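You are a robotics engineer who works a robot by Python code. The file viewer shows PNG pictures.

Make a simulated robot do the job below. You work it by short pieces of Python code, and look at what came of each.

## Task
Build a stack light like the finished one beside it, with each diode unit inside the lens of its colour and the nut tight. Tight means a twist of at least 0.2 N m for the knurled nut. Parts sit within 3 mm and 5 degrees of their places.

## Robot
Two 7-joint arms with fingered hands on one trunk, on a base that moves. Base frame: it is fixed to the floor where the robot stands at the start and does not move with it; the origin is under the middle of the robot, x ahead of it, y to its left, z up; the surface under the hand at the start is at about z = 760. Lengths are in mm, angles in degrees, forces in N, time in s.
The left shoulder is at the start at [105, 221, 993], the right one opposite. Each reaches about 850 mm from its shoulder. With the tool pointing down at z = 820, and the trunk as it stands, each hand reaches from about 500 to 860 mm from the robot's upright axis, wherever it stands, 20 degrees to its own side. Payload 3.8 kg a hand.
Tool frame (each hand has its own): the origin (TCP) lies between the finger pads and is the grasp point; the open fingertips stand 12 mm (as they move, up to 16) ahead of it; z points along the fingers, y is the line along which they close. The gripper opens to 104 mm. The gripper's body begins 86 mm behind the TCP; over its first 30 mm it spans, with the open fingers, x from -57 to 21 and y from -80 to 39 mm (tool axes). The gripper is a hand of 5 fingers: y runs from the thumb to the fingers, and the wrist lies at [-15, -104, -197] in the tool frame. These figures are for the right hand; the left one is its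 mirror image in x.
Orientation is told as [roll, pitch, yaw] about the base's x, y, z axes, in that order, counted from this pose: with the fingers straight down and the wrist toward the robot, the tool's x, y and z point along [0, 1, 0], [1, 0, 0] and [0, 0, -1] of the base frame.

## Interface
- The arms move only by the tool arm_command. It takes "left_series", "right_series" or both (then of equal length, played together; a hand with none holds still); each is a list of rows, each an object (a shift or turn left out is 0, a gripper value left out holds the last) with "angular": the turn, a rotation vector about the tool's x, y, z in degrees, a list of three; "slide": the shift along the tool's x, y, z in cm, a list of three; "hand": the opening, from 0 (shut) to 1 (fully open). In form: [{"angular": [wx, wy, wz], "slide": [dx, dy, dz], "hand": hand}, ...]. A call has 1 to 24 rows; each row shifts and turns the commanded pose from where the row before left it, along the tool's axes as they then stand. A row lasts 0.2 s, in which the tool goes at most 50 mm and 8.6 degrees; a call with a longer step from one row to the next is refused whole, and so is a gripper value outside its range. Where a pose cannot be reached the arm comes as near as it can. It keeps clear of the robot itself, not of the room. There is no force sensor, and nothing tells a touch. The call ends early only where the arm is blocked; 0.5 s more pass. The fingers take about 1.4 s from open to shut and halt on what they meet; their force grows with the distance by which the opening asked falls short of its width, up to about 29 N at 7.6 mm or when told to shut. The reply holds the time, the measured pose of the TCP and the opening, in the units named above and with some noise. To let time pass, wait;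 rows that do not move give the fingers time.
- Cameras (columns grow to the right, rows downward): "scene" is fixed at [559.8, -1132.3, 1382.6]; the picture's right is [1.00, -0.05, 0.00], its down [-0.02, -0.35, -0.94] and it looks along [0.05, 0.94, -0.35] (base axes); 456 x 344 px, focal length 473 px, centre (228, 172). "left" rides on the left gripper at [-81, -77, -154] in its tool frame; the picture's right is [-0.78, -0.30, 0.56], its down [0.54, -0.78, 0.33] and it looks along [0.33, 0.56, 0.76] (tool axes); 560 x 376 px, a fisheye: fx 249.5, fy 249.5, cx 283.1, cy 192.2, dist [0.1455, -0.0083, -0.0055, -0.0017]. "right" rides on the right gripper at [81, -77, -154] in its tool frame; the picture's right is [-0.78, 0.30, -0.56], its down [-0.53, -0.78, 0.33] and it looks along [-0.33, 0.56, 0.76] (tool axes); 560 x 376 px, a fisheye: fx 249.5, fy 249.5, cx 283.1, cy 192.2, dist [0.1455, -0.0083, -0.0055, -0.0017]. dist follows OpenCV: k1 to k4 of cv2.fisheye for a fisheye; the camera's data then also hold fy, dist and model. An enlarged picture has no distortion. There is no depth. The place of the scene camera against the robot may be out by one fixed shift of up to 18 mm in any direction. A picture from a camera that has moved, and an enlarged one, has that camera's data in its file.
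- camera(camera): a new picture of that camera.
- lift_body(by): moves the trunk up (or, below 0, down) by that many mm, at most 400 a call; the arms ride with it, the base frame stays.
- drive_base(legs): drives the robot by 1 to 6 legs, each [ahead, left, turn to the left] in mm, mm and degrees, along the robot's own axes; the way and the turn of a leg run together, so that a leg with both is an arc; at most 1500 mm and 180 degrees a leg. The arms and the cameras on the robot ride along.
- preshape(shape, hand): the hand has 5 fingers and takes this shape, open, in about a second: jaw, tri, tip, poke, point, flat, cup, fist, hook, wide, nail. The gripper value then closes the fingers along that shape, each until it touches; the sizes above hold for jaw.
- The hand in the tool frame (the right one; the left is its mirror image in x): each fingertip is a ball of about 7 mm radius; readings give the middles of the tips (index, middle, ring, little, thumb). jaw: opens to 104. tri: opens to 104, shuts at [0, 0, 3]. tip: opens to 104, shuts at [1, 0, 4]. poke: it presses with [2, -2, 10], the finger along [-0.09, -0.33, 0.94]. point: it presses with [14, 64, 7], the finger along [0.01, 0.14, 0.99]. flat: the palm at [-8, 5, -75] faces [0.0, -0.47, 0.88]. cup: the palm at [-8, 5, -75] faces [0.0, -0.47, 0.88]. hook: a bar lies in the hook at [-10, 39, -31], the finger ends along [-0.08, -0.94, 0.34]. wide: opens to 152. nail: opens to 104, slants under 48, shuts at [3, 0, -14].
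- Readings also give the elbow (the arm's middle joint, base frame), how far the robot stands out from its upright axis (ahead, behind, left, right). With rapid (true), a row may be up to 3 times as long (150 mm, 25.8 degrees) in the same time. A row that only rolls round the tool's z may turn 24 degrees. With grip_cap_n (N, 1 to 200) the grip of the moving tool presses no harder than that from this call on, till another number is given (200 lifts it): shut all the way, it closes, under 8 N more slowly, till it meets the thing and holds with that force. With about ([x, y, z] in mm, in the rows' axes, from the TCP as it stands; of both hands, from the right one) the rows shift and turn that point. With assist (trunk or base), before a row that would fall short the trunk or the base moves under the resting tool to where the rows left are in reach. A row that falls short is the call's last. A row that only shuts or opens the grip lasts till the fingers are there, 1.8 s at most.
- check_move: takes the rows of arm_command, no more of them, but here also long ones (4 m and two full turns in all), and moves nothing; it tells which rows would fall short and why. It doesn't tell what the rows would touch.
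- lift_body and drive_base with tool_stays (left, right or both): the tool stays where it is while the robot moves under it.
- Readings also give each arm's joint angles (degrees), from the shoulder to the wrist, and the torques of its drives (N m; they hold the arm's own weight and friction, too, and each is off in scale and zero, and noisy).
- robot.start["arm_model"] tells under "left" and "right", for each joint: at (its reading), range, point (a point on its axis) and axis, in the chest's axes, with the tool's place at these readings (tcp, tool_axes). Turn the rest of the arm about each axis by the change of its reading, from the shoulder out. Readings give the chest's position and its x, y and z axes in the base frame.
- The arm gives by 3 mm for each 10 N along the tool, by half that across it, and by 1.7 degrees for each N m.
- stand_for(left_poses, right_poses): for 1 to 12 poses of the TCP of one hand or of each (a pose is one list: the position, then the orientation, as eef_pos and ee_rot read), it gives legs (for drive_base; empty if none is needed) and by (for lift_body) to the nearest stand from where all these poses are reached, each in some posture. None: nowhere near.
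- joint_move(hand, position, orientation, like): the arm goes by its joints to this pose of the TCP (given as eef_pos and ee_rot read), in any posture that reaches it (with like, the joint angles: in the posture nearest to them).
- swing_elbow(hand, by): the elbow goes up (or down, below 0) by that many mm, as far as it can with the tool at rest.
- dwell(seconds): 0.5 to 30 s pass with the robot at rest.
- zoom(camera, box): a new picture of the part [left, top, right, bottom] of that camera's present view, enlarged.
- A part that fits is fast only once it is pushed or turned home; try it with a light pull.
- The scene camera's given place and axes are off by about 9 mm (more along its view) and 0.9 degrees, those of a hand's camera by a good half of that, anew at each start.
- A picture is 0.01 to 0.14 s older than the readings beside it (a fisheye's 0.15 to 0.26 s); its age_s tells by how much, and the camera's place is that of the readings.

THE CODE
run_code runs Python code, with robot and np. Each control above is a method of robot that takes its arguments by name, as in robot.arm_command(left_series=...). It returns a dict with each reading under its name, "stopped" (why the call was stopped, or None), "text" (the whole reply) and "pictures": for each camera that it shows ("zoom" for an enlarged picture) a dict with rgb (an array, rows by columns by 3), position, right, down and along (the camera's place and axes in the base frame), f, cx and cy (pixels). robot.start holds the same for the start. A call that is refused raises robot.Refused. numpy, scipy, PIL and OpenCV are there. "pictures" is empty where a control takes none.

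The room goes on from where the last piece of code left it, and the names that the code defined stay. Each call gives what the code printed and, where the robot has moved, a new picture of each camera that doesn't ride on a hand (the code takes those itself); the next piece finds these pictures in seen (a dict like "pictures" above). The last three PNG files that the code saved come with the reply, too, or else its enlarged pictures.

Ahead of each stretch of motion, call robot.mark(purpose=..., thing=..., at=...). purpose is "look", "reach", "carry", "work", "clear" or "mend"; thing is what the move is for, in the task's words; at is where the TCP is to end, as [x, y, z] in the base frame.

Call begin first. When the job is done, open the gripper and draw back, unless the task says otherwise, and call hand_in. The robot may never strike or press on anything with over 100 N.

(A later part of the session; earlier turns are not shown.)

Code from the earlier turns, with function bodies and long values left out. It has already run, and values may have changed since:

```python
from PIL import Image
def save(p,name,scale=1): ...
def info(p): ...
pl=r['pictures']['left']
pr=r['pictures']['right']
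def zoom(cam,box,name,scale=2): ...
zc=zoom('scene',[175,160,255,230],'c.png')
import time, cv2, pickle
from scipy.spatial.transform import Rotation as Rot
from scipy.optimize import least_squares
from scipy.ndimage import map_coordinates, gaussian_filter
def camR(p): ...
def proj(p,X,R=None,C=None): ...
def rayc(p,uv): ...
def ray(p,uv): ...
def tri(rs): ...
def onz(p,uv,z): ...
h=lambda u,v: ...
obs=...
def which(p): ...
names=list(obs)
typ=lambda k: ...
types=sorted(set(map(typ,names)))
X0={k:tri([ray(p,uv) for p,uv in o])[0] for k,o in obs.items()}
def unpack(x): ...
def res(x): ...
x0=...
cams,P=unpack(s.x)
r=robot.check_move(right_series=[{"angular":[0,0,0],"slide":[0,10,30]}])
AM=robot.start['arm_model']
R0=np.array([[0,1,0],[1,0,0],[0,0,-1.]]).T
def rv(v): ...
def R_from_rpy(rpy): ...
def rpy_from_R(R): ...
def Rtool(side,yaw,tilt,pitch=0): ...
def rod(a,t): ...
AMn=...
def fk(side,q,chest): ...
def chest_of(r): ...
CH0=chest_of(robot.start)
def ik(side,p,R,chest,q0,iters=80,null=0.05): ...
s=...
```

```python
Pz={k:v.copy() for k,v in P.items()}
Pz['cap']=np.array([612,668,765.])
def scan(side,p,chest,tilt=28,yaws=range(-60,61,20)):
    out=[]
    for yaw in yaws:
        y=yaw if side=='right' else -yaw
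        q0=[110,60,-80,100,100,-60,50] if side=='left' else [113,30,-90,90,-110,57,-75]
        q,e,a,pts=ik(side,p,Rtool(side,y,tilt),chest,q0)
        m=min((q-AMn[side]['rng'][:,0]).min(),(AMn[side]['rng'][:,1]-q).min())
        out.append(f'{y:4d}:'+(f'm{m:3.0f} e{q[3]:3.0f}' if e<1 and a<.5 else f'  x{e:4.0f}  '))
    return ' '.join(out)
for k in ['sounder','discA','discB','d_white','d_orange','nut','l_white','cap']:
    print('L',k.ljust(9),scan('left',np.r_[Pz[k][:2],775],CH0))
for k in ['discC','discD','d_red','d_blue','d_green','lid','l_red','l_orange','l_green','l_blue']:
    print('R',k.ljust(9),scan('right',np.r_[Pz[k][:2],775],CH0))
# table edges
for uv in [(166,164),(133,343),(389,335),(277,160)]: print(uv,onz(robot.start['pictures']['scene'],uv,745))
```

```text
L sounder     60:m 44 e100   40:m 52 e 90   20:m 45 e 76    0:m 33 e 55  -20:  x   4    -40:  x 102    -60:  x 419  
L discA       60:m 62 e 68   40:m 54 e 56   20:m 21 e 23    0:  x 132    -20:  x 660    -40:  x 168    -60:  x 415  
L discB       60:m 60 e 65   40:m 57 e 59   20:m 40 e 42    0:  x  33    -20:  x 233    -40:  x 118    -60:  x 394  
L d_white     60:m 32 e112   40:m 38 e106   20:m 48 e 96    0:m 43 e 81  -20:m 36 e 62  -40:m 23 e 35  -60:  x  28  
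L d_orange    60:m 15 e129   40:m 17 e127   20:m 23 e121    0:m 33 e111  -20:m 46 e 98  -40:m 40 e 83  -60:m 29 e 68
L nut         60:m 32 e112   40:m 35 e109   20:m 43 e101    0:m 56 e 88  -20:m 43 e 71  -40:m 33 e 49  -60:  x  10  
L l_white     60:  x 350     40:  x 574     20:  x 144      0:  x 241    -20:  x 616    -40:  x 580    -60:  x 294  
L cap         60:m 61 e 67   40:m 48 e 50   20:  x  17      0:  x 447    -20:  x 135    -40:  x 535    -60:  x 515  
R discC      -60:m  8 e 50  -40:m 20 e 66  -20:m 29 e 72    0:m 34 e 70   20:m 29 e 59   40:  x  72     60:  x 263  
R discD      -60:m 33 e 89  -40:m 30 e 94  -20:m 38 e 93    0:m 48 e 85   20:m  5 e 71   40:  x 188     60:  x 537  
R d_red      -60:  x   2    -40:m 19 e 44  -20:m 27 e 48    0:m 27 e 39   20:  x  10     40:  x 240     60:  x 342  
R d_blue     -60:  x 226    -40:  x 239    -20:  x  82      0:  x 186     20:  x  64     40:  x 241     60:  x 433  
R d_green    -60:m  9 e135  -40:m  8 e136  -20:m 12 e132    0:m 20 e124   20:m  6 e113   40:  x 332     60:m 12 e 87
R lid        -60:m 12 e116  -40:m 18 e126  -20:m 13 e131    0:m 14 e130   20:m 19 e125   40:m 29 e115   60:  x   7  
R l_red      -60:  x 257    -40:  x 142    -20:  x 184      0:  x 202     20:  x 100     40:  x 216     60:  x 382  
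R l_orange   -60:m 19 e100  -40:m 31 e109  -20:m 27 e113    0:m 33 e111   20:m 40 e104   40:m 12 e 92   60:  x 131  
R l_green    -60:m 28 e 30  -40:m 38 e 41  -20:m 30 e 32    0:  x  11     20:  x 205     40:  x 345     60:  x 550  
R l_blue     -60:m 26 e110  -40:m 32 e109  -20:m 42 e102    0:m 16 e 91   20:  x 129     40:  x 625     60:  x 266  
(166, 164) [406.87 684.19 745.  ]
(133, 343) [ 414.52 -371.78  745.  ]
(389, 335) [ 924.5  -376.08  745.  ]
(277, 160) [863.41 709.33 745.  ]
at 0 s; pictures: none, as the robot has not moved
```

```python
def chest_at(bx,by,hd,ch=CH0):
    Rz=rv([0,0,hd]); return Rz@ch[0]+[bx,by,0],Rz@ch[1]
def quick(side,p,R,chest):
    # wrist distance from the shoulder
    s=1 if side=='right' else -1
    w=p+R@np.array([-15*s,-104,-197.]); sh=chest[0]+chest[1]@AMn[side]['pt'][1]
    return np.linalg.norm(w-sh)
for q4 in (10,25,40,60,100,120,135,144):
    q=AMn['left']['at'].copy(); q[3]=q4; t,R,pts,_=fk('left',q,CH0); print(q4,quick('left',t,R,CH0))
Ls=['sounder','discA','discB','d_white','d_orange','nut','l_white','cap']; Rs=['discC','discD','d_red','d_blue','d_green','lid','l_red','l_orange','l_green','l_blue']
for b in [(60,100,0),(80,100,0),(80,140,0),(100,140,0),(80,180,0)]:
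    ch=chest_at(*b); print(b)
    for side,ks in (('left',Ls),('right',Rs)):
        s=1 if side=='right' else -1
        print('  ',{k:[int(quick(side,np.r_[Pz[k][:2],780],Rtool(side,s*y,28),ch)) for y in (-40,0,30)] for k in ks})
        print('   rod',[[int(quick(side,np.r_[580,192,z],Rtool(side,s*y,28),ch)) for y in (-40,0,30)] for z in (810,950,1100)])
sc=robot.start['pictures']['scene']
zz=zoom('scene',[0,130,170,344],'a.png'); zz2=zoom('scene',[80,0,220,110],'b.png')
print(onz(pl,h(925,650),100),onz(pr,h(100,635),100))
```

```text
10 622.7965049295577
25 618.1494699098793
40 602.961767825889
60 566.7947585316737
100 444.6963651995626
120 362.5687628384968
135 293.7989657947074
144 250.19665293033987
(60, 100, 0)
   {'sounder': [366, 462, 535], 'discA': [466, 558, 632], 'discB': [481, 549, 625], 'd_white': [318, 402, 478], 'd_orange': [258, 310, 384], 'nut': [322, 390, 465], 'l_white': [577, 665, 741], 'cap': [471, 569, 640]}
   rod [[291, 312, 378], [316, 335, 398], [400, 415, 467]]
   {'discC': [447, 449, 504], 'discD': [394, 446, 519], 'd_red': [503, 524, 586], 'd_blue': [583, 613, 678], 'd_green': [250, 333, 409], 'lid': [226, 223, 283], 'l_red': [607, 613, 667], 'l_orange': [304, 313, 375], 'l_green': [540, 596, 669], 'l_blue': [387, 473, 549]}
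   rod [[401, 374, 414], [420, 394, 432], [486, 463, 496]]
(80, 100, 0)
   {'sounder': [352, 449, 521], 'discA': [450, 543, 617], 'discB': [461, 531, 607], 'd_white': [300, 386, 461], 'd_orange': [238, 291, 365], 'nut': [303, 371, 447], 'l_white': [560, 650, 725], 'cap': [459, 558, 628]}
   rod [[273, 292, 358], [299, 317, 379], [386, 400, 451]]
   {'discC': [430, 430, 485], 'discD': [374, 427, 500], 'd_red': [484, 504, 567], 'd_blue': [564, 593, 658], 'd_green': [232, 318, 393], 'lid': [211, 204, 263], 'l_red': [590, 594, 648], 'l_orange': [287, 294, 355], 'l_green': [520, 576, 650], 'l_blue': [370, 457, 532]}
   rod [[388, 357, 396], [407, 378, 415], [475, 450, 481]]
(80, 140, 0)
   {'sounder': [325, 419, 493], 'discA': [426, 516, 592], 'discB': [454, 517, 592], 'd_white': [284, 363, 439], 'd_orange': [244, 283, 355], 'nut': [298, 357, 432], 'l_white': [538, 625, 701], 'cap': [428, 526, 597]}
   rod [[292, 298, 359], [317, 322, 379], [400, 405, 451]]
   {'discC': [410, 419, 478], 'discD': [376, 437, 511], 'd_red': [472, 500, 565], 'd_blue': [556, 591, 659], 'd_green': [253, 343, 418], 'lid': [186, 197, 264], 'l_red': [572, 582, 640], 'l_orange': [268, 289, 355], 'l_green': [524, 586, 661], 'l_blue': [391, 482, 557]}
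   rod [[358, 336, 381], [379, 358, 400], [451, 433, 469]]
(100, 140, 0)
   {'sounder': [310, 406, 479], 'discA': [410, 501, 576], 'discB': [434, 498, 573], 'd_white': [265, 346, 423], 'd_orange': [225, 264, 336], 'nut': [278, 338, 414], 'l_white': [521, 609, 685], 'cap': [415, 514, 584]}
   rod [[275, 278, 339], [302, 305, 361], [388, 390, 436]]
   {'discC': [392, 400, 458], 'discD': [356, 418, 493], 'd_red': [453, 480, 546], 'd_blue': [536, 571, 639], 'd_green': [237, 329, 403], 'lid': [171, 178, 244], 'l_red': [554, 563, 620], 'l_orange': [250, 269, 335], 'l_green': [504, 567, 642], 'l_blue': [375, 467, 542]}
   rod [[345, 319, 362], [366, 342, 382], [440, 420, 454]]
(80, 180, 0)
   {'sounder': [301, 391, 466], 'discA': [405, 492, 568], 'discB': [449, 506, 580], 'd_white': [272, 344, 420], 'd_orange': [256, 281, 349], 'nut': [299, 347, 420], 'l_white': [519, 603, 679], 'cap': [399, 495, 568]}
   rod [[315, 309, 364], [338, 333, 384], [417, 413, 455]]
   {'discC': [393, 412, 475], 'discD': [382, 450, 526], 'd_red': [463, 499, 567], 'd_blue': [550, 592, 662], 'd_green': [277, 372, 445], 'lid': [167, 199, 271], 'l_red': [557, 574, 634], 'l_orange': [255, 289, 359], 'l_green': [531, 599, 675], 'l_blue': [415, 509, 583]}
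   rod [[330, 318, 369], [353, 341, 389], [429, 419, 459]]
a.png 1.61 times; it has an f, cx and cy of its own (344, 456, 3) {'position': array([  559.8, -1132.3,  1382.6]), 'right': array([ 1.  , -0.05,  0.  ]), 'down': array([-0.02, -0.35, -0.94]), 'along': array([ 0.05,  0.94, -0.35]), 'f': 759.6, 'cx': 366.5, 'cy': 67.5, 'age_s': 0.074}
b.png 3.13 times; it has an f, cx and cy of its own (344, 456, 3) {'position': array([  559.8, -1132.3,  1382.6]), 'right': array([ 1.  , -0.05,  0.  ]), 'down': array([-0.02, -0.35, -0.94]), 'along': array([ 0.05,  0.94, -0.35]), 'f': 1477.8, 'cx': 471.9, 'cy': 537.9, 'age_s': 0.074}
[177.78 267.65 100.  ] [167.27 253.17 100.  ]
at 0 s; pictures: a.png, b.png
```

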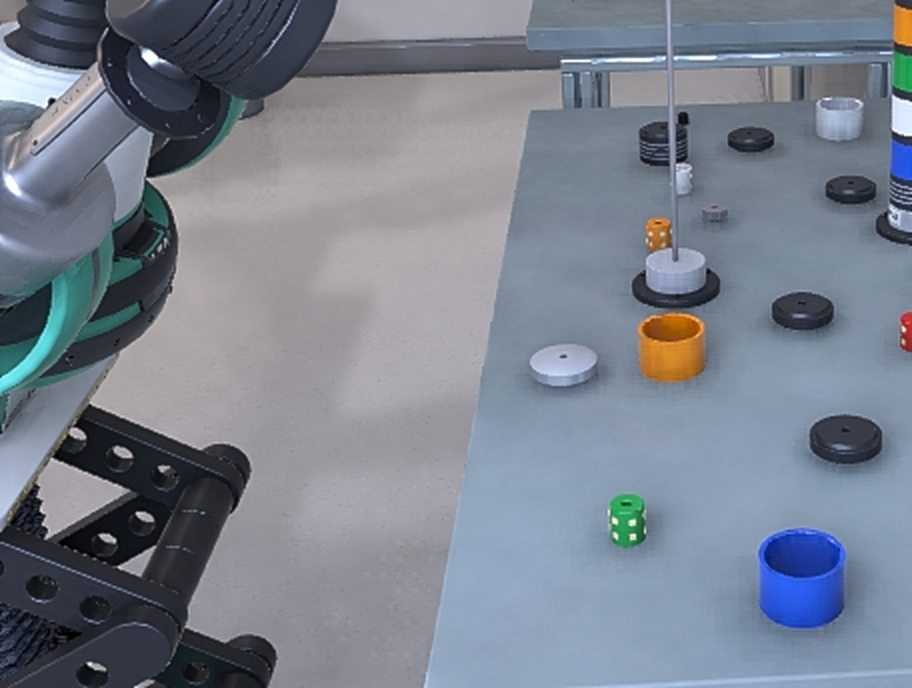

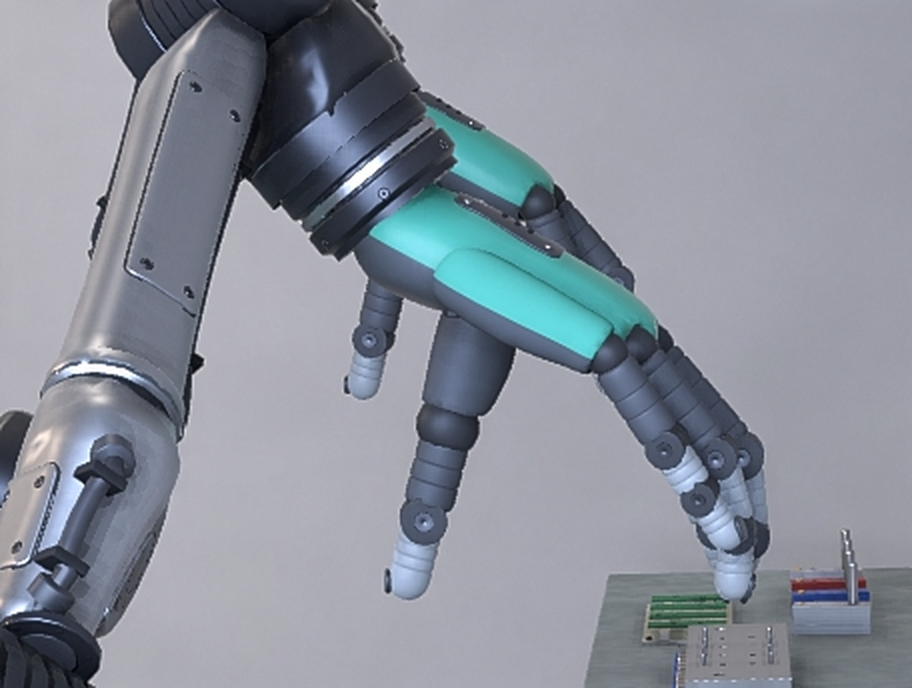

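```python
# camera offsets are kept in the camera's own frame: (shift mm, rotation deg)
def off_from_world(p,c):
    R=camR(p); return np.r_[R@c[:3],R@c[3:]]
OFF={'scene':off_from_world(sc,cams[0]),'left':off_from_world(pl,cams[1]),'right':off_from_world(pr,cams[2])}
def pose(p,off=None,d=None):
    off=OFF[p['cam']] if off is None else off
    if '_R' not in p: p['_R']=camR(p)
    R=p['_R']; C=np.array(p['position'],float)+R.T@off[:3]; R=rv(off[3:]).T@R
    if d is not None: C=C+d[:3]; R=R@rv(d[3:]).T
    return R,C
def pj(p,X): return proj(p,X,*pose(p))
def ry(p,uv):
    R,C=pose(p); return C,R.T@rayc(p,uv)
def oz(p,uv,z):
    c,d=ry(p,uv); return c+d*(z-c[2])/d[2]
STATE=[0]; FULL={}; PICS=[]
def full(cam):
    if FULL.get(cam,(None,))[0]!=STATE[0]:
        p=robot.camera(camera=cam)['pictures'][cam]; p['cam']=cam; p['state']=STATE[0]; FULL[cam]=(STATE[0],p)
    return FULL[cam][1]
def look(cam,X,size=80,name=None,scale=2):
    f=full(cam); X=np.array(X,float); uv=pj(f,X)[0]; R,C=pose(f); H,W=f['rgb'].shape[:2]
    if not(5<uv[0]<W-5 and 5<uv[1]<H-5) or (R@(X-C))[2]<0: return None
    hs=size/2/np.linalg.norm(X-C)*f['f']*(1.15 if cam!='scene' else 1)
    hs=min(max(hs,28.7 if cam=='scene' else 40),H/2)
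    u=np.clip(uv[0],hs,W-hs); v=np.clip(uv[1],hs,H-hs)
    try: p=robot.zoom(camera=cam,box=[float(u-hs),float(v-hs),float(u+hs),float(v+hs)])['pictures']['zoom']
    except robot.Refused as e: print('refused',cam,X,e); return None
    p['cam']=cam; p['state']=STATE[0]
    if name: save(p,name,scale)
    return p
def sheet(ims,name,cols=4,size=380):
    rows=(len(ims)+cols-1)//cols; S=Image.new('RGB',(cols*size,rows*size))
    for i,im in enumerate(ims):
        im=Image.fromarray(im); k=size/max(im.size); S.paste(im.resize((int(im.width*k),int(im.height*k)),Image.LANCZOS),(i%cols*size,i//cols*size))
    S.save(name)
t0=time.time()
Pz['cap']=oz(dict(zc,cam='scene'),h(432,84),745)+[0,0,15]; print(Pz['cap'])
Pz['samplefoot']=np.r_[Pz['sampletop'][:2],775]
SH={}
for cam in ('scene','left','right'):
    for k,X in Pz.items():
        p=look(cam,X-[0,0,12],110 if 'foot' in k else 85)
        if p is not None: p['what']=k; SH[cam,k]=p
    sheet([p['rgb'] for (c,k),p in SH.items() if c==cam],cam+'.png',6,300); print(cam,[k for (c,k) in SH if c==cam])
print(time.time()-t0)
```

```text
[603.37 667.74 760.  ]
scene ['sounder', 'discA', 'discB', 'discC', 'discD', 'd_white', 'd_orange', 'd_red', 'd_blue', 'd_green', 'nut', 'lid', 'l_white', 'l_red', 'l_orange', 'l_green', 'l_blue', 'rodtip', 'rodfoot', 'sampletop', 'cap', 'samplefoot']
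left ['sounder', 'discA', 'discB', 'discC', 'discD', 'd_white', 'd_orange', 'd_red', 'd_blue', 'nut', 'lid', 'l_white', 'l_red', 'l_orange', 'l_green', 'l_blue', 'rodtip', 'rodfoot', 'sampletop', 'cap', 'samplefoot']
right ['discA', 'discB', 'discC', 'discD', 'd_white', 'd_orange', 'd_red', 'd_blue', 'd_green', 'nut', 'lid', 'l_white', 'l_red', 'l_orange', 'l_green', 'l_blue', 'rodtip', 'rodfoot', 'samplefoot']
45.91453313827515
at 0 s; pictures: scene.png, left.png, right.png
```

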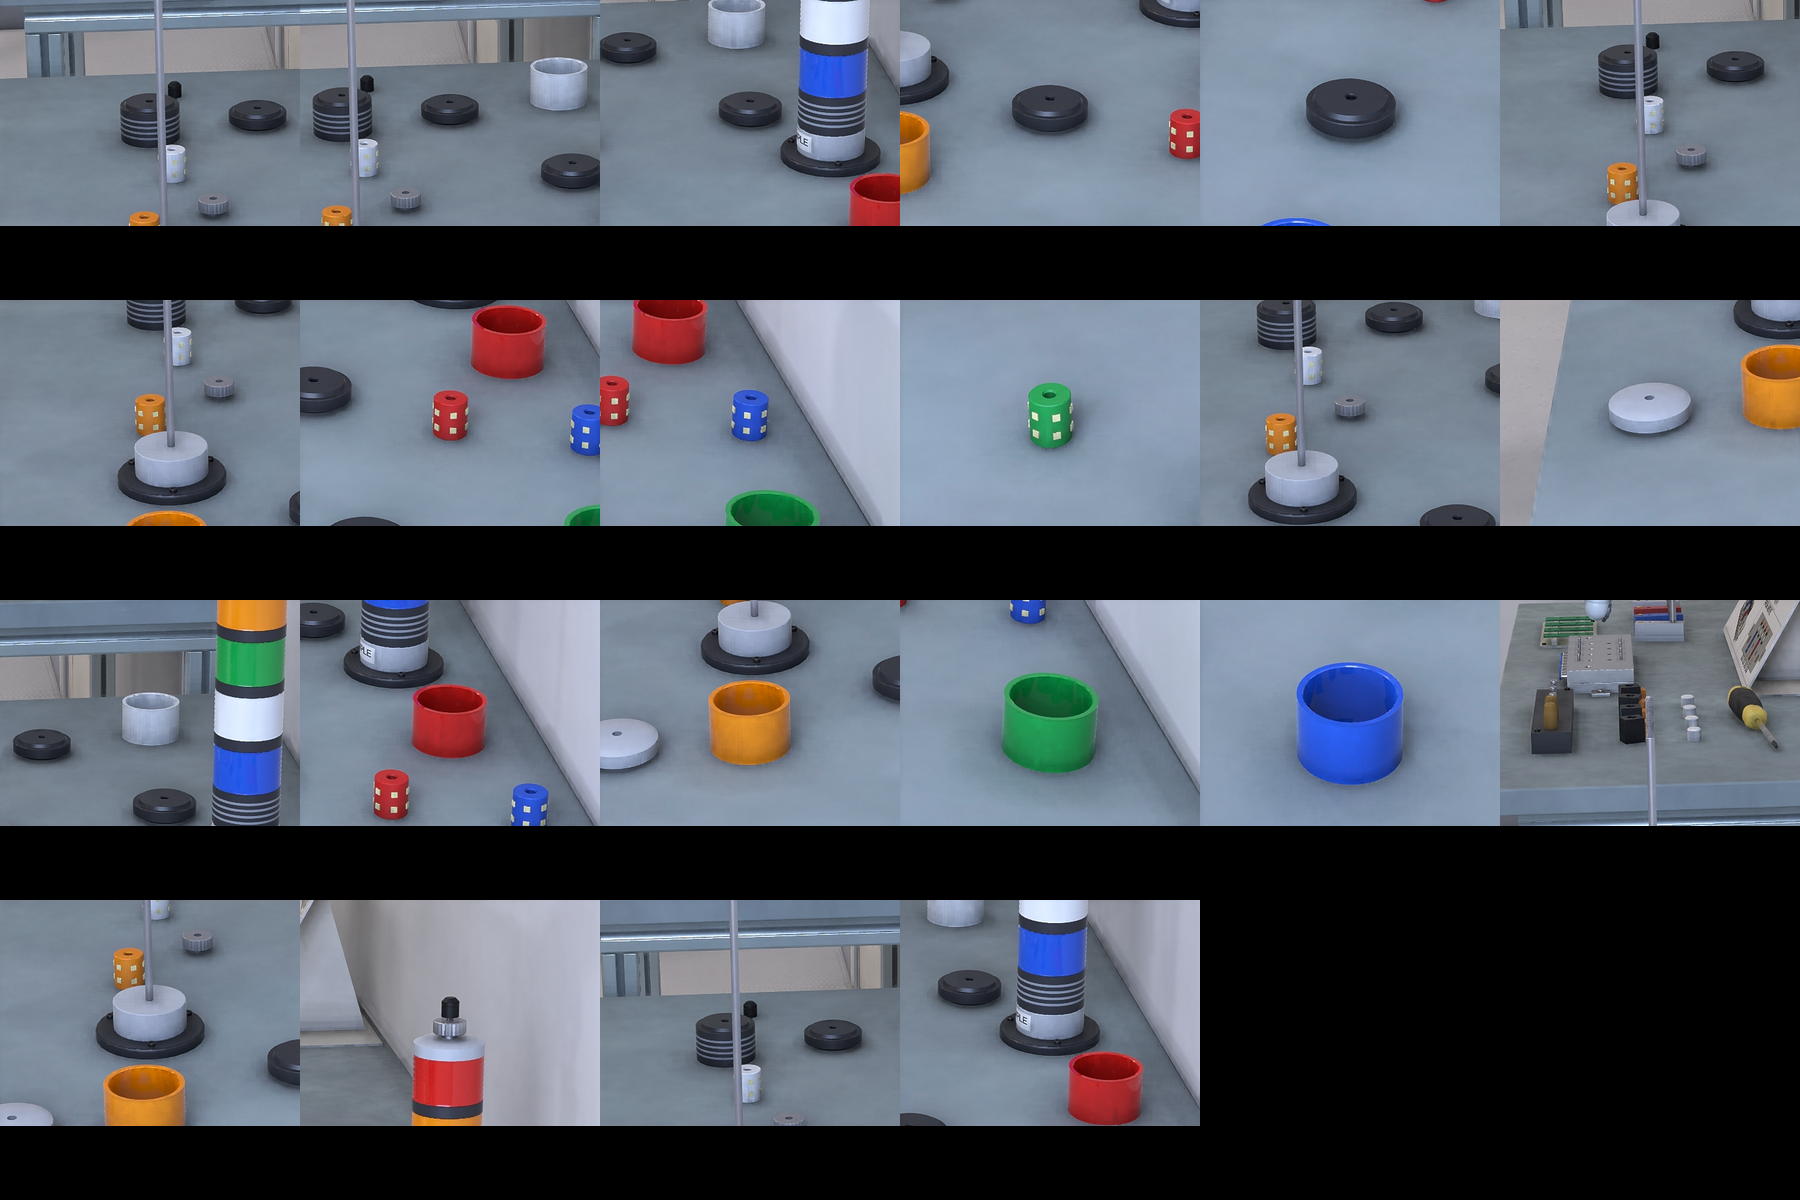

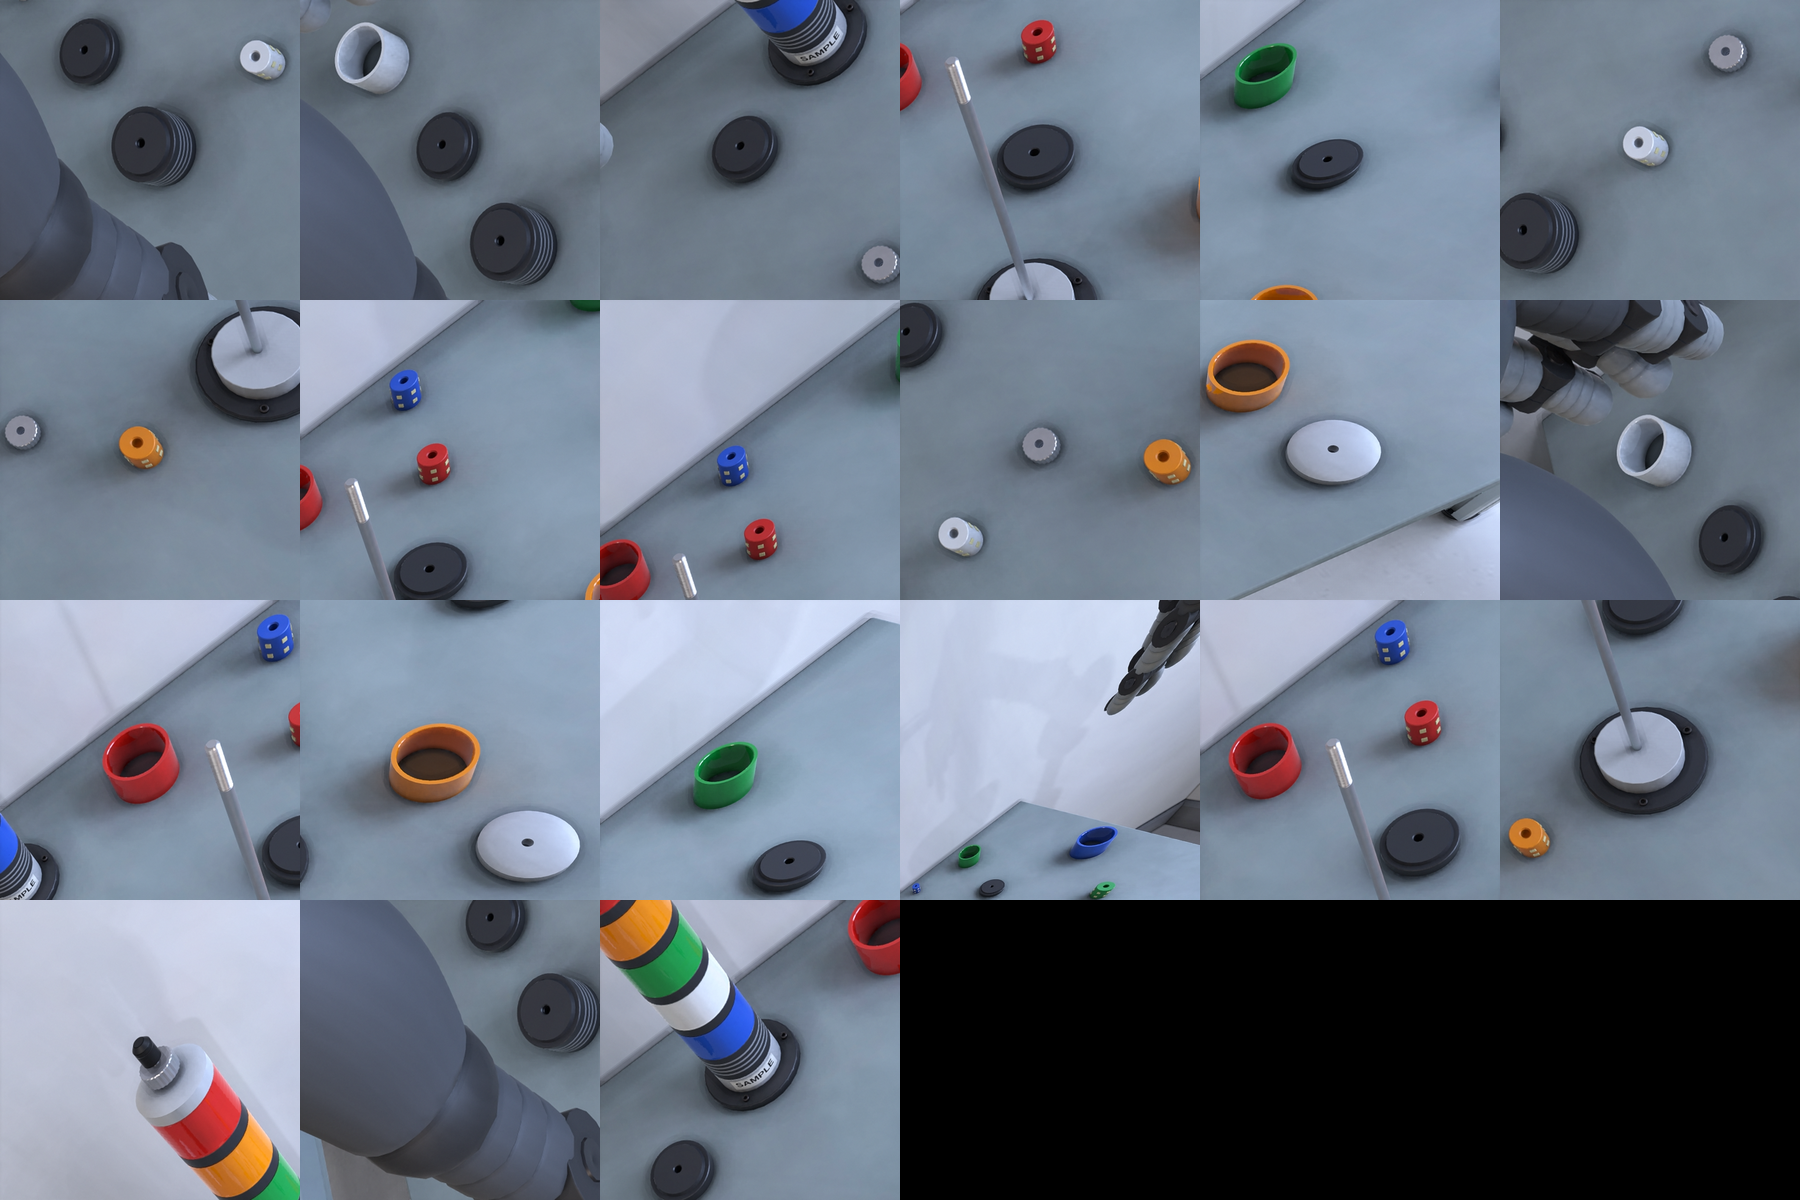

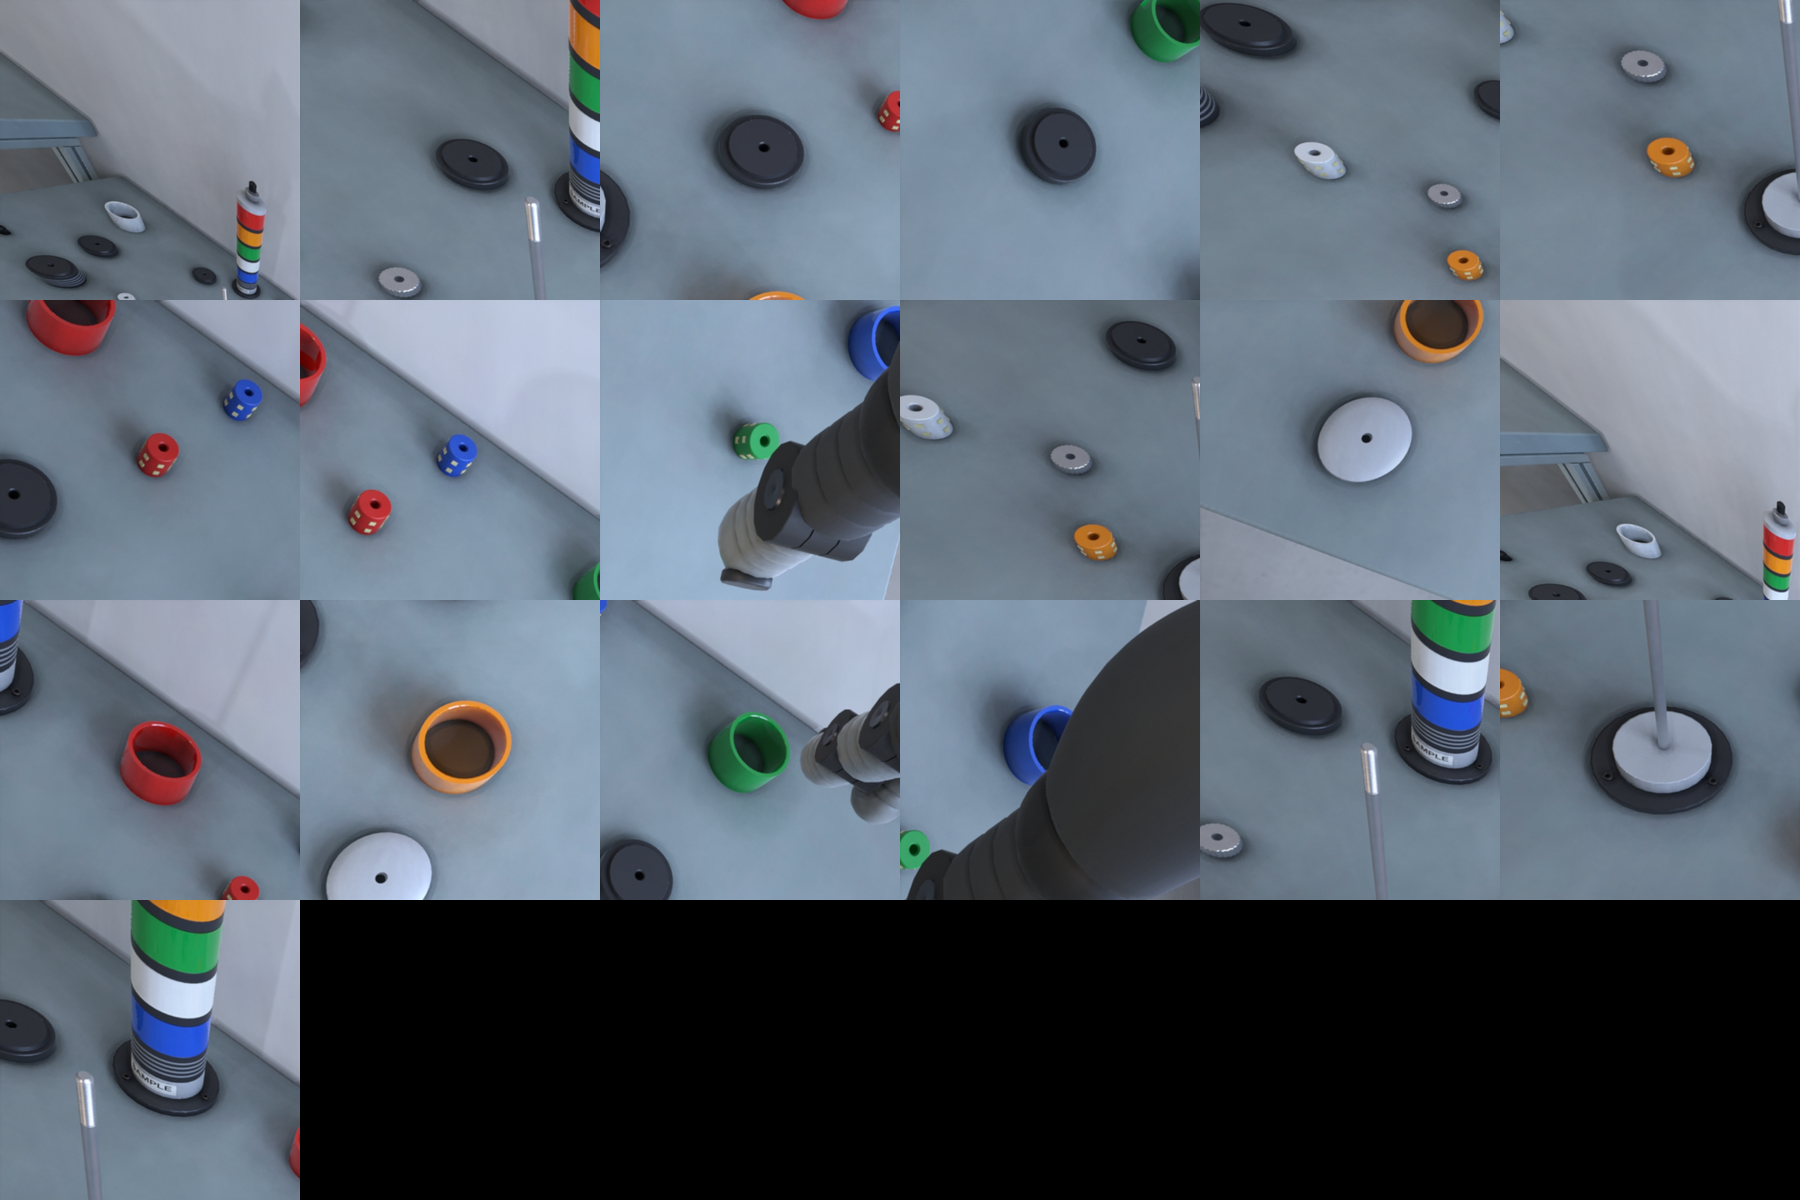

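```python
D=dict(z0=742.,R=28.2,Ri=25.2,Hl=37.,s=3.8,t=9.3,Rt=22.,rh=3.5,Rd=11.3,Hd=28.5,rhd=3.9,Hs=33.5,Hlid=16.,Rn=13.,Hn=14.,rhn=3.,Hb=31.5,Rf=42.,Hf=8.,rr=3.,Hrod=328.,Rc=7.1,Hc=16.,Hc1=12.,Rct=4.,tn=9.5)
XY={k:Pz[k][:2].copy() for k in Pz if k not in('rodtip','rodfoot','sampletop','samplefoot')}
XY['rod']=Pz['rodtip'][:2].copy(); XY['sample']=Pz['sampletop'][:2].copy()
def feats(t,D):
    R=D['R'];s=D['s'];tt=D['t']
    if t=='l': return [('c',R,D['Hl']),('c',D['Ri'],D['Hl']),('n',R,0),('s',R,2,D['Hl']-2)]
    if t=='disc': return [('c',D['Rt'],2*s+tt),('h',D['rh'],2*s+tt),('n',R,s),('s',R,s+1,s+tt-1),('F',R,s+tt)]
    if t=='d': return [('c',D['Rd'],D['Hd']),('h',D['rhd'],D['Hd']),('n',D['Rd'],0)]
    if t=='sounder': return [('c',D['Rt'],D['Hs']+s),('h',D['rh'],D['Hs']+s),('n',R,0),('s',R,1,D['Hs']-1),('F',R,D['Hs'])]
    if t=='lid': return [('F',R,s+tt),('n',R,s+tt),('h',D['rh'],D['Hlid']),('n',R,s),('s',R,s+1,s+tt-1)]
    if t=='nut': return [('c',D['Rn'],D['Hn']),('h',D['rhn'],D['Hn']),('s',D['Rn'],D['Hn']-D['tn']+1,D['Hn']-1)]
    if t=='cap': return [('n',D['Rc'],0),('s',D['Rc'],1,D['Hc1']-1),('f',D['Rct'],D['Hc'])]
    if t=='base': return [('c',R,D['Hb']),('n',R,D['Hf']),('s',R,D['Hf']+1,D['Hb']-1),('n',D['Rf'],0),('F',D['Rf'],D['Hf'])]
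    if t=='rod': return [('S',D['rr'],D['Hb']+5,D['Hrod']-35),('s',D['rr'],D['Hrod']-28,D['Hrod']-3),('f',D['rr']-0.8,D['Hrod'])]
    if t=='sample':
        z=D['Hb']+D['Hs']; L=[('n',R,D['Hb']),('n',R,D['Hf']),('n',D['Rf'],0),('S',R,D['Hb']+D['Hs'],D['Hb']+D['Hs']+5*D['Hl']+4*tt)]
        for i in range(5): L+=[('n',R,z),('n',R,z+D['Hl'])]; z+=D['Hl']+tt
        return L+[('n',R,z)]
def fpts(f,o,C,A=None):
    """points and tangents of feature f of a body with foot o and axes A, seen from C"""
    A=np.eye(3) if A is None else A
    v=A.T@(C-o); a0=np.arctan2(v[1],v[0]); r=f[1]; al=np.arccos(min(r/np.hypot(v[0],v[1]),0.999))
    if f[0] in 'sS':
        n=6 if f[0]=='s' else 40; z=np.tile(np.linspace(f[2],f[3],n),2); a=np.repeat([a0-al,a0+al],n)
        X=np.c_[r*np.cos(a),r*np.sin(a),z]; T=np.tile([0,0,1.],(2*n,1))
    else:
        a={'c':lambda:a0+np.linspace(0,2*np.pi,32,endpoint=False),'h':lambda:a0+np.linspace(0,2*np.pi,12,endpoint=False),'n':lambda:a0+np.linspace(-al,al,16)*0.9,'f':lambda:a0+np.pi+np.linspace(-1.2,1.2,7),'F':lambda:a0+np.pi+np.r_[np.linspace(-1.55,-.9,5),np.linspace(.9,1.55,5)]}[f[0]]()
        X=np.c_[r*np.cos(a),r*np.sin(a),np.full(len(a),f[2])]; T=np.c_[-np.sin(a),np.cos(a),0*a]
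    return o+X@A.T,T@A.T
def bodypts(t,o,C,D,A=None):
    L=[fpts(f,o,C,A) for f in (feats(t,D) if isinstance(t,str) else t)]; return np.vstack([l[0] for l in L]),np.vstack([l[1] for l in L])
def edges(p,uv,nn,w,thr=2.0):
    if '_g' not in p: p['_g']=[gaussian_filter(np.sqrt(p['rgb'][...,c].astype(np.float32)*128),0.8) for c in range(3)]
    ss=np.arange(-w-1,w+1.01,0.25); Q=uv[:,None,:]+ss[None,:,None]*nn[:,None,:]; tn=np.c_[-nn[:,1],nn[:,0]]
    prof=sum(np.stack([map_coordinates(g,[Q[...,1]+k*tn[:,1:2]-.5,Q[...,0]+k*tn[:,0:1]-.5],order=1,mode='nearest') for g in p['_g']],-1) for k in (-1,0,1))/3
    g=np.linalg.norm(prof[:,8:]-prof[:,:-8],axis=2)/2; s2=ss[4:-4]
    pk=np.zeros_like(g); pk[:,1:-1]=np.where((g[:,1:-1]>=g[:,2:])&(g[:,1:-1]>g[:,:-2]),g[:,1:-1],0)
    i=np.argmax(np.minimum(pk,20)*np.exp(-0.5*(s2/(0.6*w))**2),1); ar=np.arange(len(i)); gm=pk[ar,i]; i=np.clip(i,1,len(s2)-2)
    den=g[ar,i-1]-2*g[ar,i]+g[ar,i+1]; d=s2[i]+0.25*np.clip(0.5*(g[ar,i-1]-g[ar,i+1])/np.where(abs(den)<1e-9,-1e-9,den),-1,1)
    H,W=p['rgb'].shape[:2]; ok=(gm>thr)&(uv[:,0]>w+2)&(uv[:,0]<W-w-2)&(uv[:,1]>w+2)&(uv[:,1]<H-w-2)
    return uv+d[:,None]*nn,ok
def normals(p,X,T,R,C):
    uv=proj(p,X,R,C); t=proj(p,X+0.05*T,R,C)-uv; t/=np.linalg.norm(t,axis=1)[:,None]+1e-12; return uv,np.c_[-t[:,1],t[:,0]]
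def ktype(k): return typ(k)
def keyxy(k): return 'rod' if k in('base','rod') else k
VIEWS=[]   # (picture, body)
for (c,k),p in SH.items():
    if (c,k) in [('left','cap'),('right','cap'),('right','l_blue')]: continue
    for b in {'rodtip':['rod'],'rodfoot':['base','rod'],'sampletop':['sample'],'samplefoot':['sample']}.get(k,[k]): VIEWS.append((p,b))
VIEWS.append((SH['right','discA'],'sounder')); VIEWS.append((SH['right','discA'],'sample'))
DS={}  # per state and camera: noise of the reported pose
ZPRI=[755,10]
def ba(ws=(5,3),fixD=(),views=None,verbose=True,sig=1.0):
    global OFF
    V=views or VIEWS
    for w in ws:
        E=[]
        for p,b in V:
            R,C=pose(p,d=DS.get((p['cam'],p['state']))); X,T=bodypts(typ(b),np.r_[XY[keyxy(b)],D['z0']],C,D); uv,nn=normals(p,X,T,R,C); e,ok=edges(p,uv,nn,w); E.append((e,nn,ok))
        sts=sorted({(p['cam'],p['state']) for p,b in V if p['cam']!='scene'}); ks=sorted({keyxy(b) for p,b in V}); dk=[k for k in D if k not in fixD]; cs=['scene','left','right']
        x=np.r_[np.concatenate([OFF[c] for c in cs]),np.concatenate([DS.get(s,np.zeros(6)) for s in sts]),np.concatenate([XY[k] for k in ks]),[D[k] for k in dk]]
        i1=18;i2=i1+6*len(sts);i3=i2+2*len(ks)
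        pm=x.copy(); ps=np.r_[[12]*3,[.6]*3,([3.5]*3+[.4]*3)*2,([SP]*3+[SA]*3)*len(sts),[50]*(2*len(ks)),[3]*len(dk)].astype(float); pm[:i2]=0
        if 'z0' in dk: pm[i3+dk.index('z0')],ps[i3+dk.index('z0')]=ZPRI
        def vres(x,j):
            p,b=V[j]; e,nn,ok=E[j]; ci=cs.index(p['cam']); DD=dict(D); DD.update(zip(dk,x[i3:])); ki=i2+2*ks.index(keyxy(b))
            d=None if ci==0 else x[i1+6*sts.index((p['cam'],p['state'])):][:6]
            R,C=pose(p,x[6*ci:6*ci+6],d); X,T=bodypts(typ(b),np.r_[x[ki:ki+2],DD['z0']],C,DD)
            return ((proj(p,X,R,C)-e)*nn).sum(1)[ok]
        dep={}
        def deps(j):
            p,b=V[j]; ci=cs.index(p['cam']); I=list(range(6*ci,6*ci+6)); ki=i2+2*ks.index(keyxy(b)); I+=[ki,ki+1]
            if ci: a=i1+6*sts.index((p['cam'],p['state'])); I+=list(range(a,a+6))
            t=typ(b)
            if t not in dep: dep[t]=[i3+n for n,k in enumerate(dk) if k=='z0' or feats(t,dict(D,**{k:D[k]+1}))!=feats(t,D)]
            return I+dep[t]
        Js=[]
        for j in range(len(V)):
            r0=vres(x,j); I=deps(j); J=np.zeros((len(r0),len(I)))
            for n,i in enumerate(I): x2=x.copy(); x2[i]+=1e-3; J[:,n]=(vres(x2,j)-r0)/1e-3
            Js.append((I,J))
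        for it in range(8):
            Hm=np.diag(1/ps**2); g=(x-pm)/ps**2; rs=[]
            for j,(I,J) in enumerate(Js):
                r=vres(x,j); wt=1/(1+(r/(0.25*w))**2)/sig**2; Hm[np.ix_(I,I)]+=J.T@(J*wt[:,None]); g[I]+=J.T@(wt*r); rs.append(r)
            x=x-np.linalg.solve(Hm,g)
        for i,c in enumerate(cs): OFF[c]=x[6*i:6*i+6].copy()
        for i,s_ in enumerate(sts): DS[s_]=x[i1+6*i:i1+6*i+6].copy()
        for i,k in enumerate(ks): XY[k]=x[i2+2*i:i2+2*i+2].copy()
        D.update(zip(dk,map(float,x[i3:])))
    sd=np.sqrt(np.diag(np.linalg.inv(Hm)))
    if verbose:
        print('median res',np.median(abs(np.concatenate(rs))),'n',sum(map(len,rs)))
        for i,c in enumerate(cs): print(c,OFF[c],sd[6*i:6*i+6])
        print({k:round(v,2) for k,v in D.items()}); print('sd z0',sd[i3],'sd rod',sd[i2+2*ks.index('rod'):][:2] if 'rod' in ks else '')
        print({k:v.round(1).tolist() for k,v in XY.items()})
        print('bad',[(p['cam'],p['state'],b,round(float(np.median(abs(r))),2)) for (p,b),r in zip(V,rs) if len(r) and np.median(abs(r))>0.7])
    return rs
SP,SA=0.4,0.08
def overlay(p,bodies,k=3,crop=True,pts=None,d=None):
    R,C=pose(p,d=DS.get((p['cam'],p['state'])) if d is None else d)
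    X=np.vstack([bodypts(typ(b),np.r_[XY[keyxy(b)],D['z0']],C,D)[0] for b in bodies]) if pts is None else pts
    uv=proj(p,X,R,C); im=cv2.resize(np.uint8(255*(p['rgb']/255)**0.7),None,fx=k,fy=k,interpolation=cv2.INTER_CUBIC)
    for u in uv:
        if abs(u).max()<5000: cv2.circle(im,(int(u[0]*k),int(u[1]*k)),2,(255,0,255),-1)
    if crop:
        H,W=im.shape[:2]; m=uv[(uv[:,0]>0)&(uv[:,1]>0)&(uv[:,0]<W/k)&(uv[:,1]<H/k)]*k
        if len(m): a=np.maximum(m.min(0)-40,0).astype(int); b=(m.max(0)+40).astype(int); im=im[a[1]:b[1],a[0]:b[0]]
    return im
t0=time.time(); rs=ba((6,5,4,3,3)); print(time.time()-t0)
for cam in ('scene','left','right'): sheet([overlay(p,[b]) for p,b in VIEWS if p['cam']==cam],cam+'.png',6,300)
```

```text
median res 0.38688307314532805 n 5180
scene [-0.92  5.73 11.38  0.74  0.17  0.84] [5.58 3.24 7.08 0.01 0.21 0.08]
left [-0.43  2.01  1.25 -0.74 -0.    0.24] [2.51 2.49 2.41 0.15 0.11 0.18]
right [ 3.95 -0.27 -1.08  0.38  0.16  0.28] [2.41 2.4  2.38 0.15 0.11 0.18]
{'z0': 747.32, 'R': 28.15, 'Ri': 24.71, 'Hl': 36.54, 's': 3.03, 't': 10.1, 'Rt': 22.78, 'rh': 3.23, 'Rd': 12.0, 'Hd': 27.69, 'rhd': 3.21, 'Hs': 34.19, 'Hlid': 15.34, 'Rn': 12.85, 'Hn': 13.68, 'rhn': 3.16, 'Hb': 30.85, 'Rf': 41.9, 'Hf': 8.32, 'rr': 3.01, 'Hrod': 326.81, 'Rc': 6.69, 'Hc': 14.78, 'Hc1': 12.0, 'Rct': 3.62, 'tn': 9.5}
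sd z0 4.054180964692444 sd rod [2.62 2.53]
{'sounder': [574.1, 552.5], 'discA': [679.1, 582.9], 'discB': [776.1, 410.9], 'discC': [692.4, 119.6], 'discD': [702.3, -103.8], 'd_white': [591.8, 444.6], 'd_orange': [564.6, 290.7], 'd_red': [783.9, 57.6], 'd_blue': [876.4, 27.0], 'd_green': [534.5, -209.2], 'nut': [624.5, 359.5], 'lid': [479.2, 36.6], 'l_white': [790.5, 620.2], 'l_red': [848.0, 168.5], 'l_orange': [571.5, 39.9], 'l_green': [847.0, -141.9], 'l_blue': [648.6, -289.7], 'cap': [601.0, 671.9], 'rod': [579.0, 192.5], 'sample': [831.4, 315.3]}
bad [('scene', 0, 'd_white', 0.78)]
15.91930103302002
at 0 s; pictures: scene.png, left.png, right.png
```

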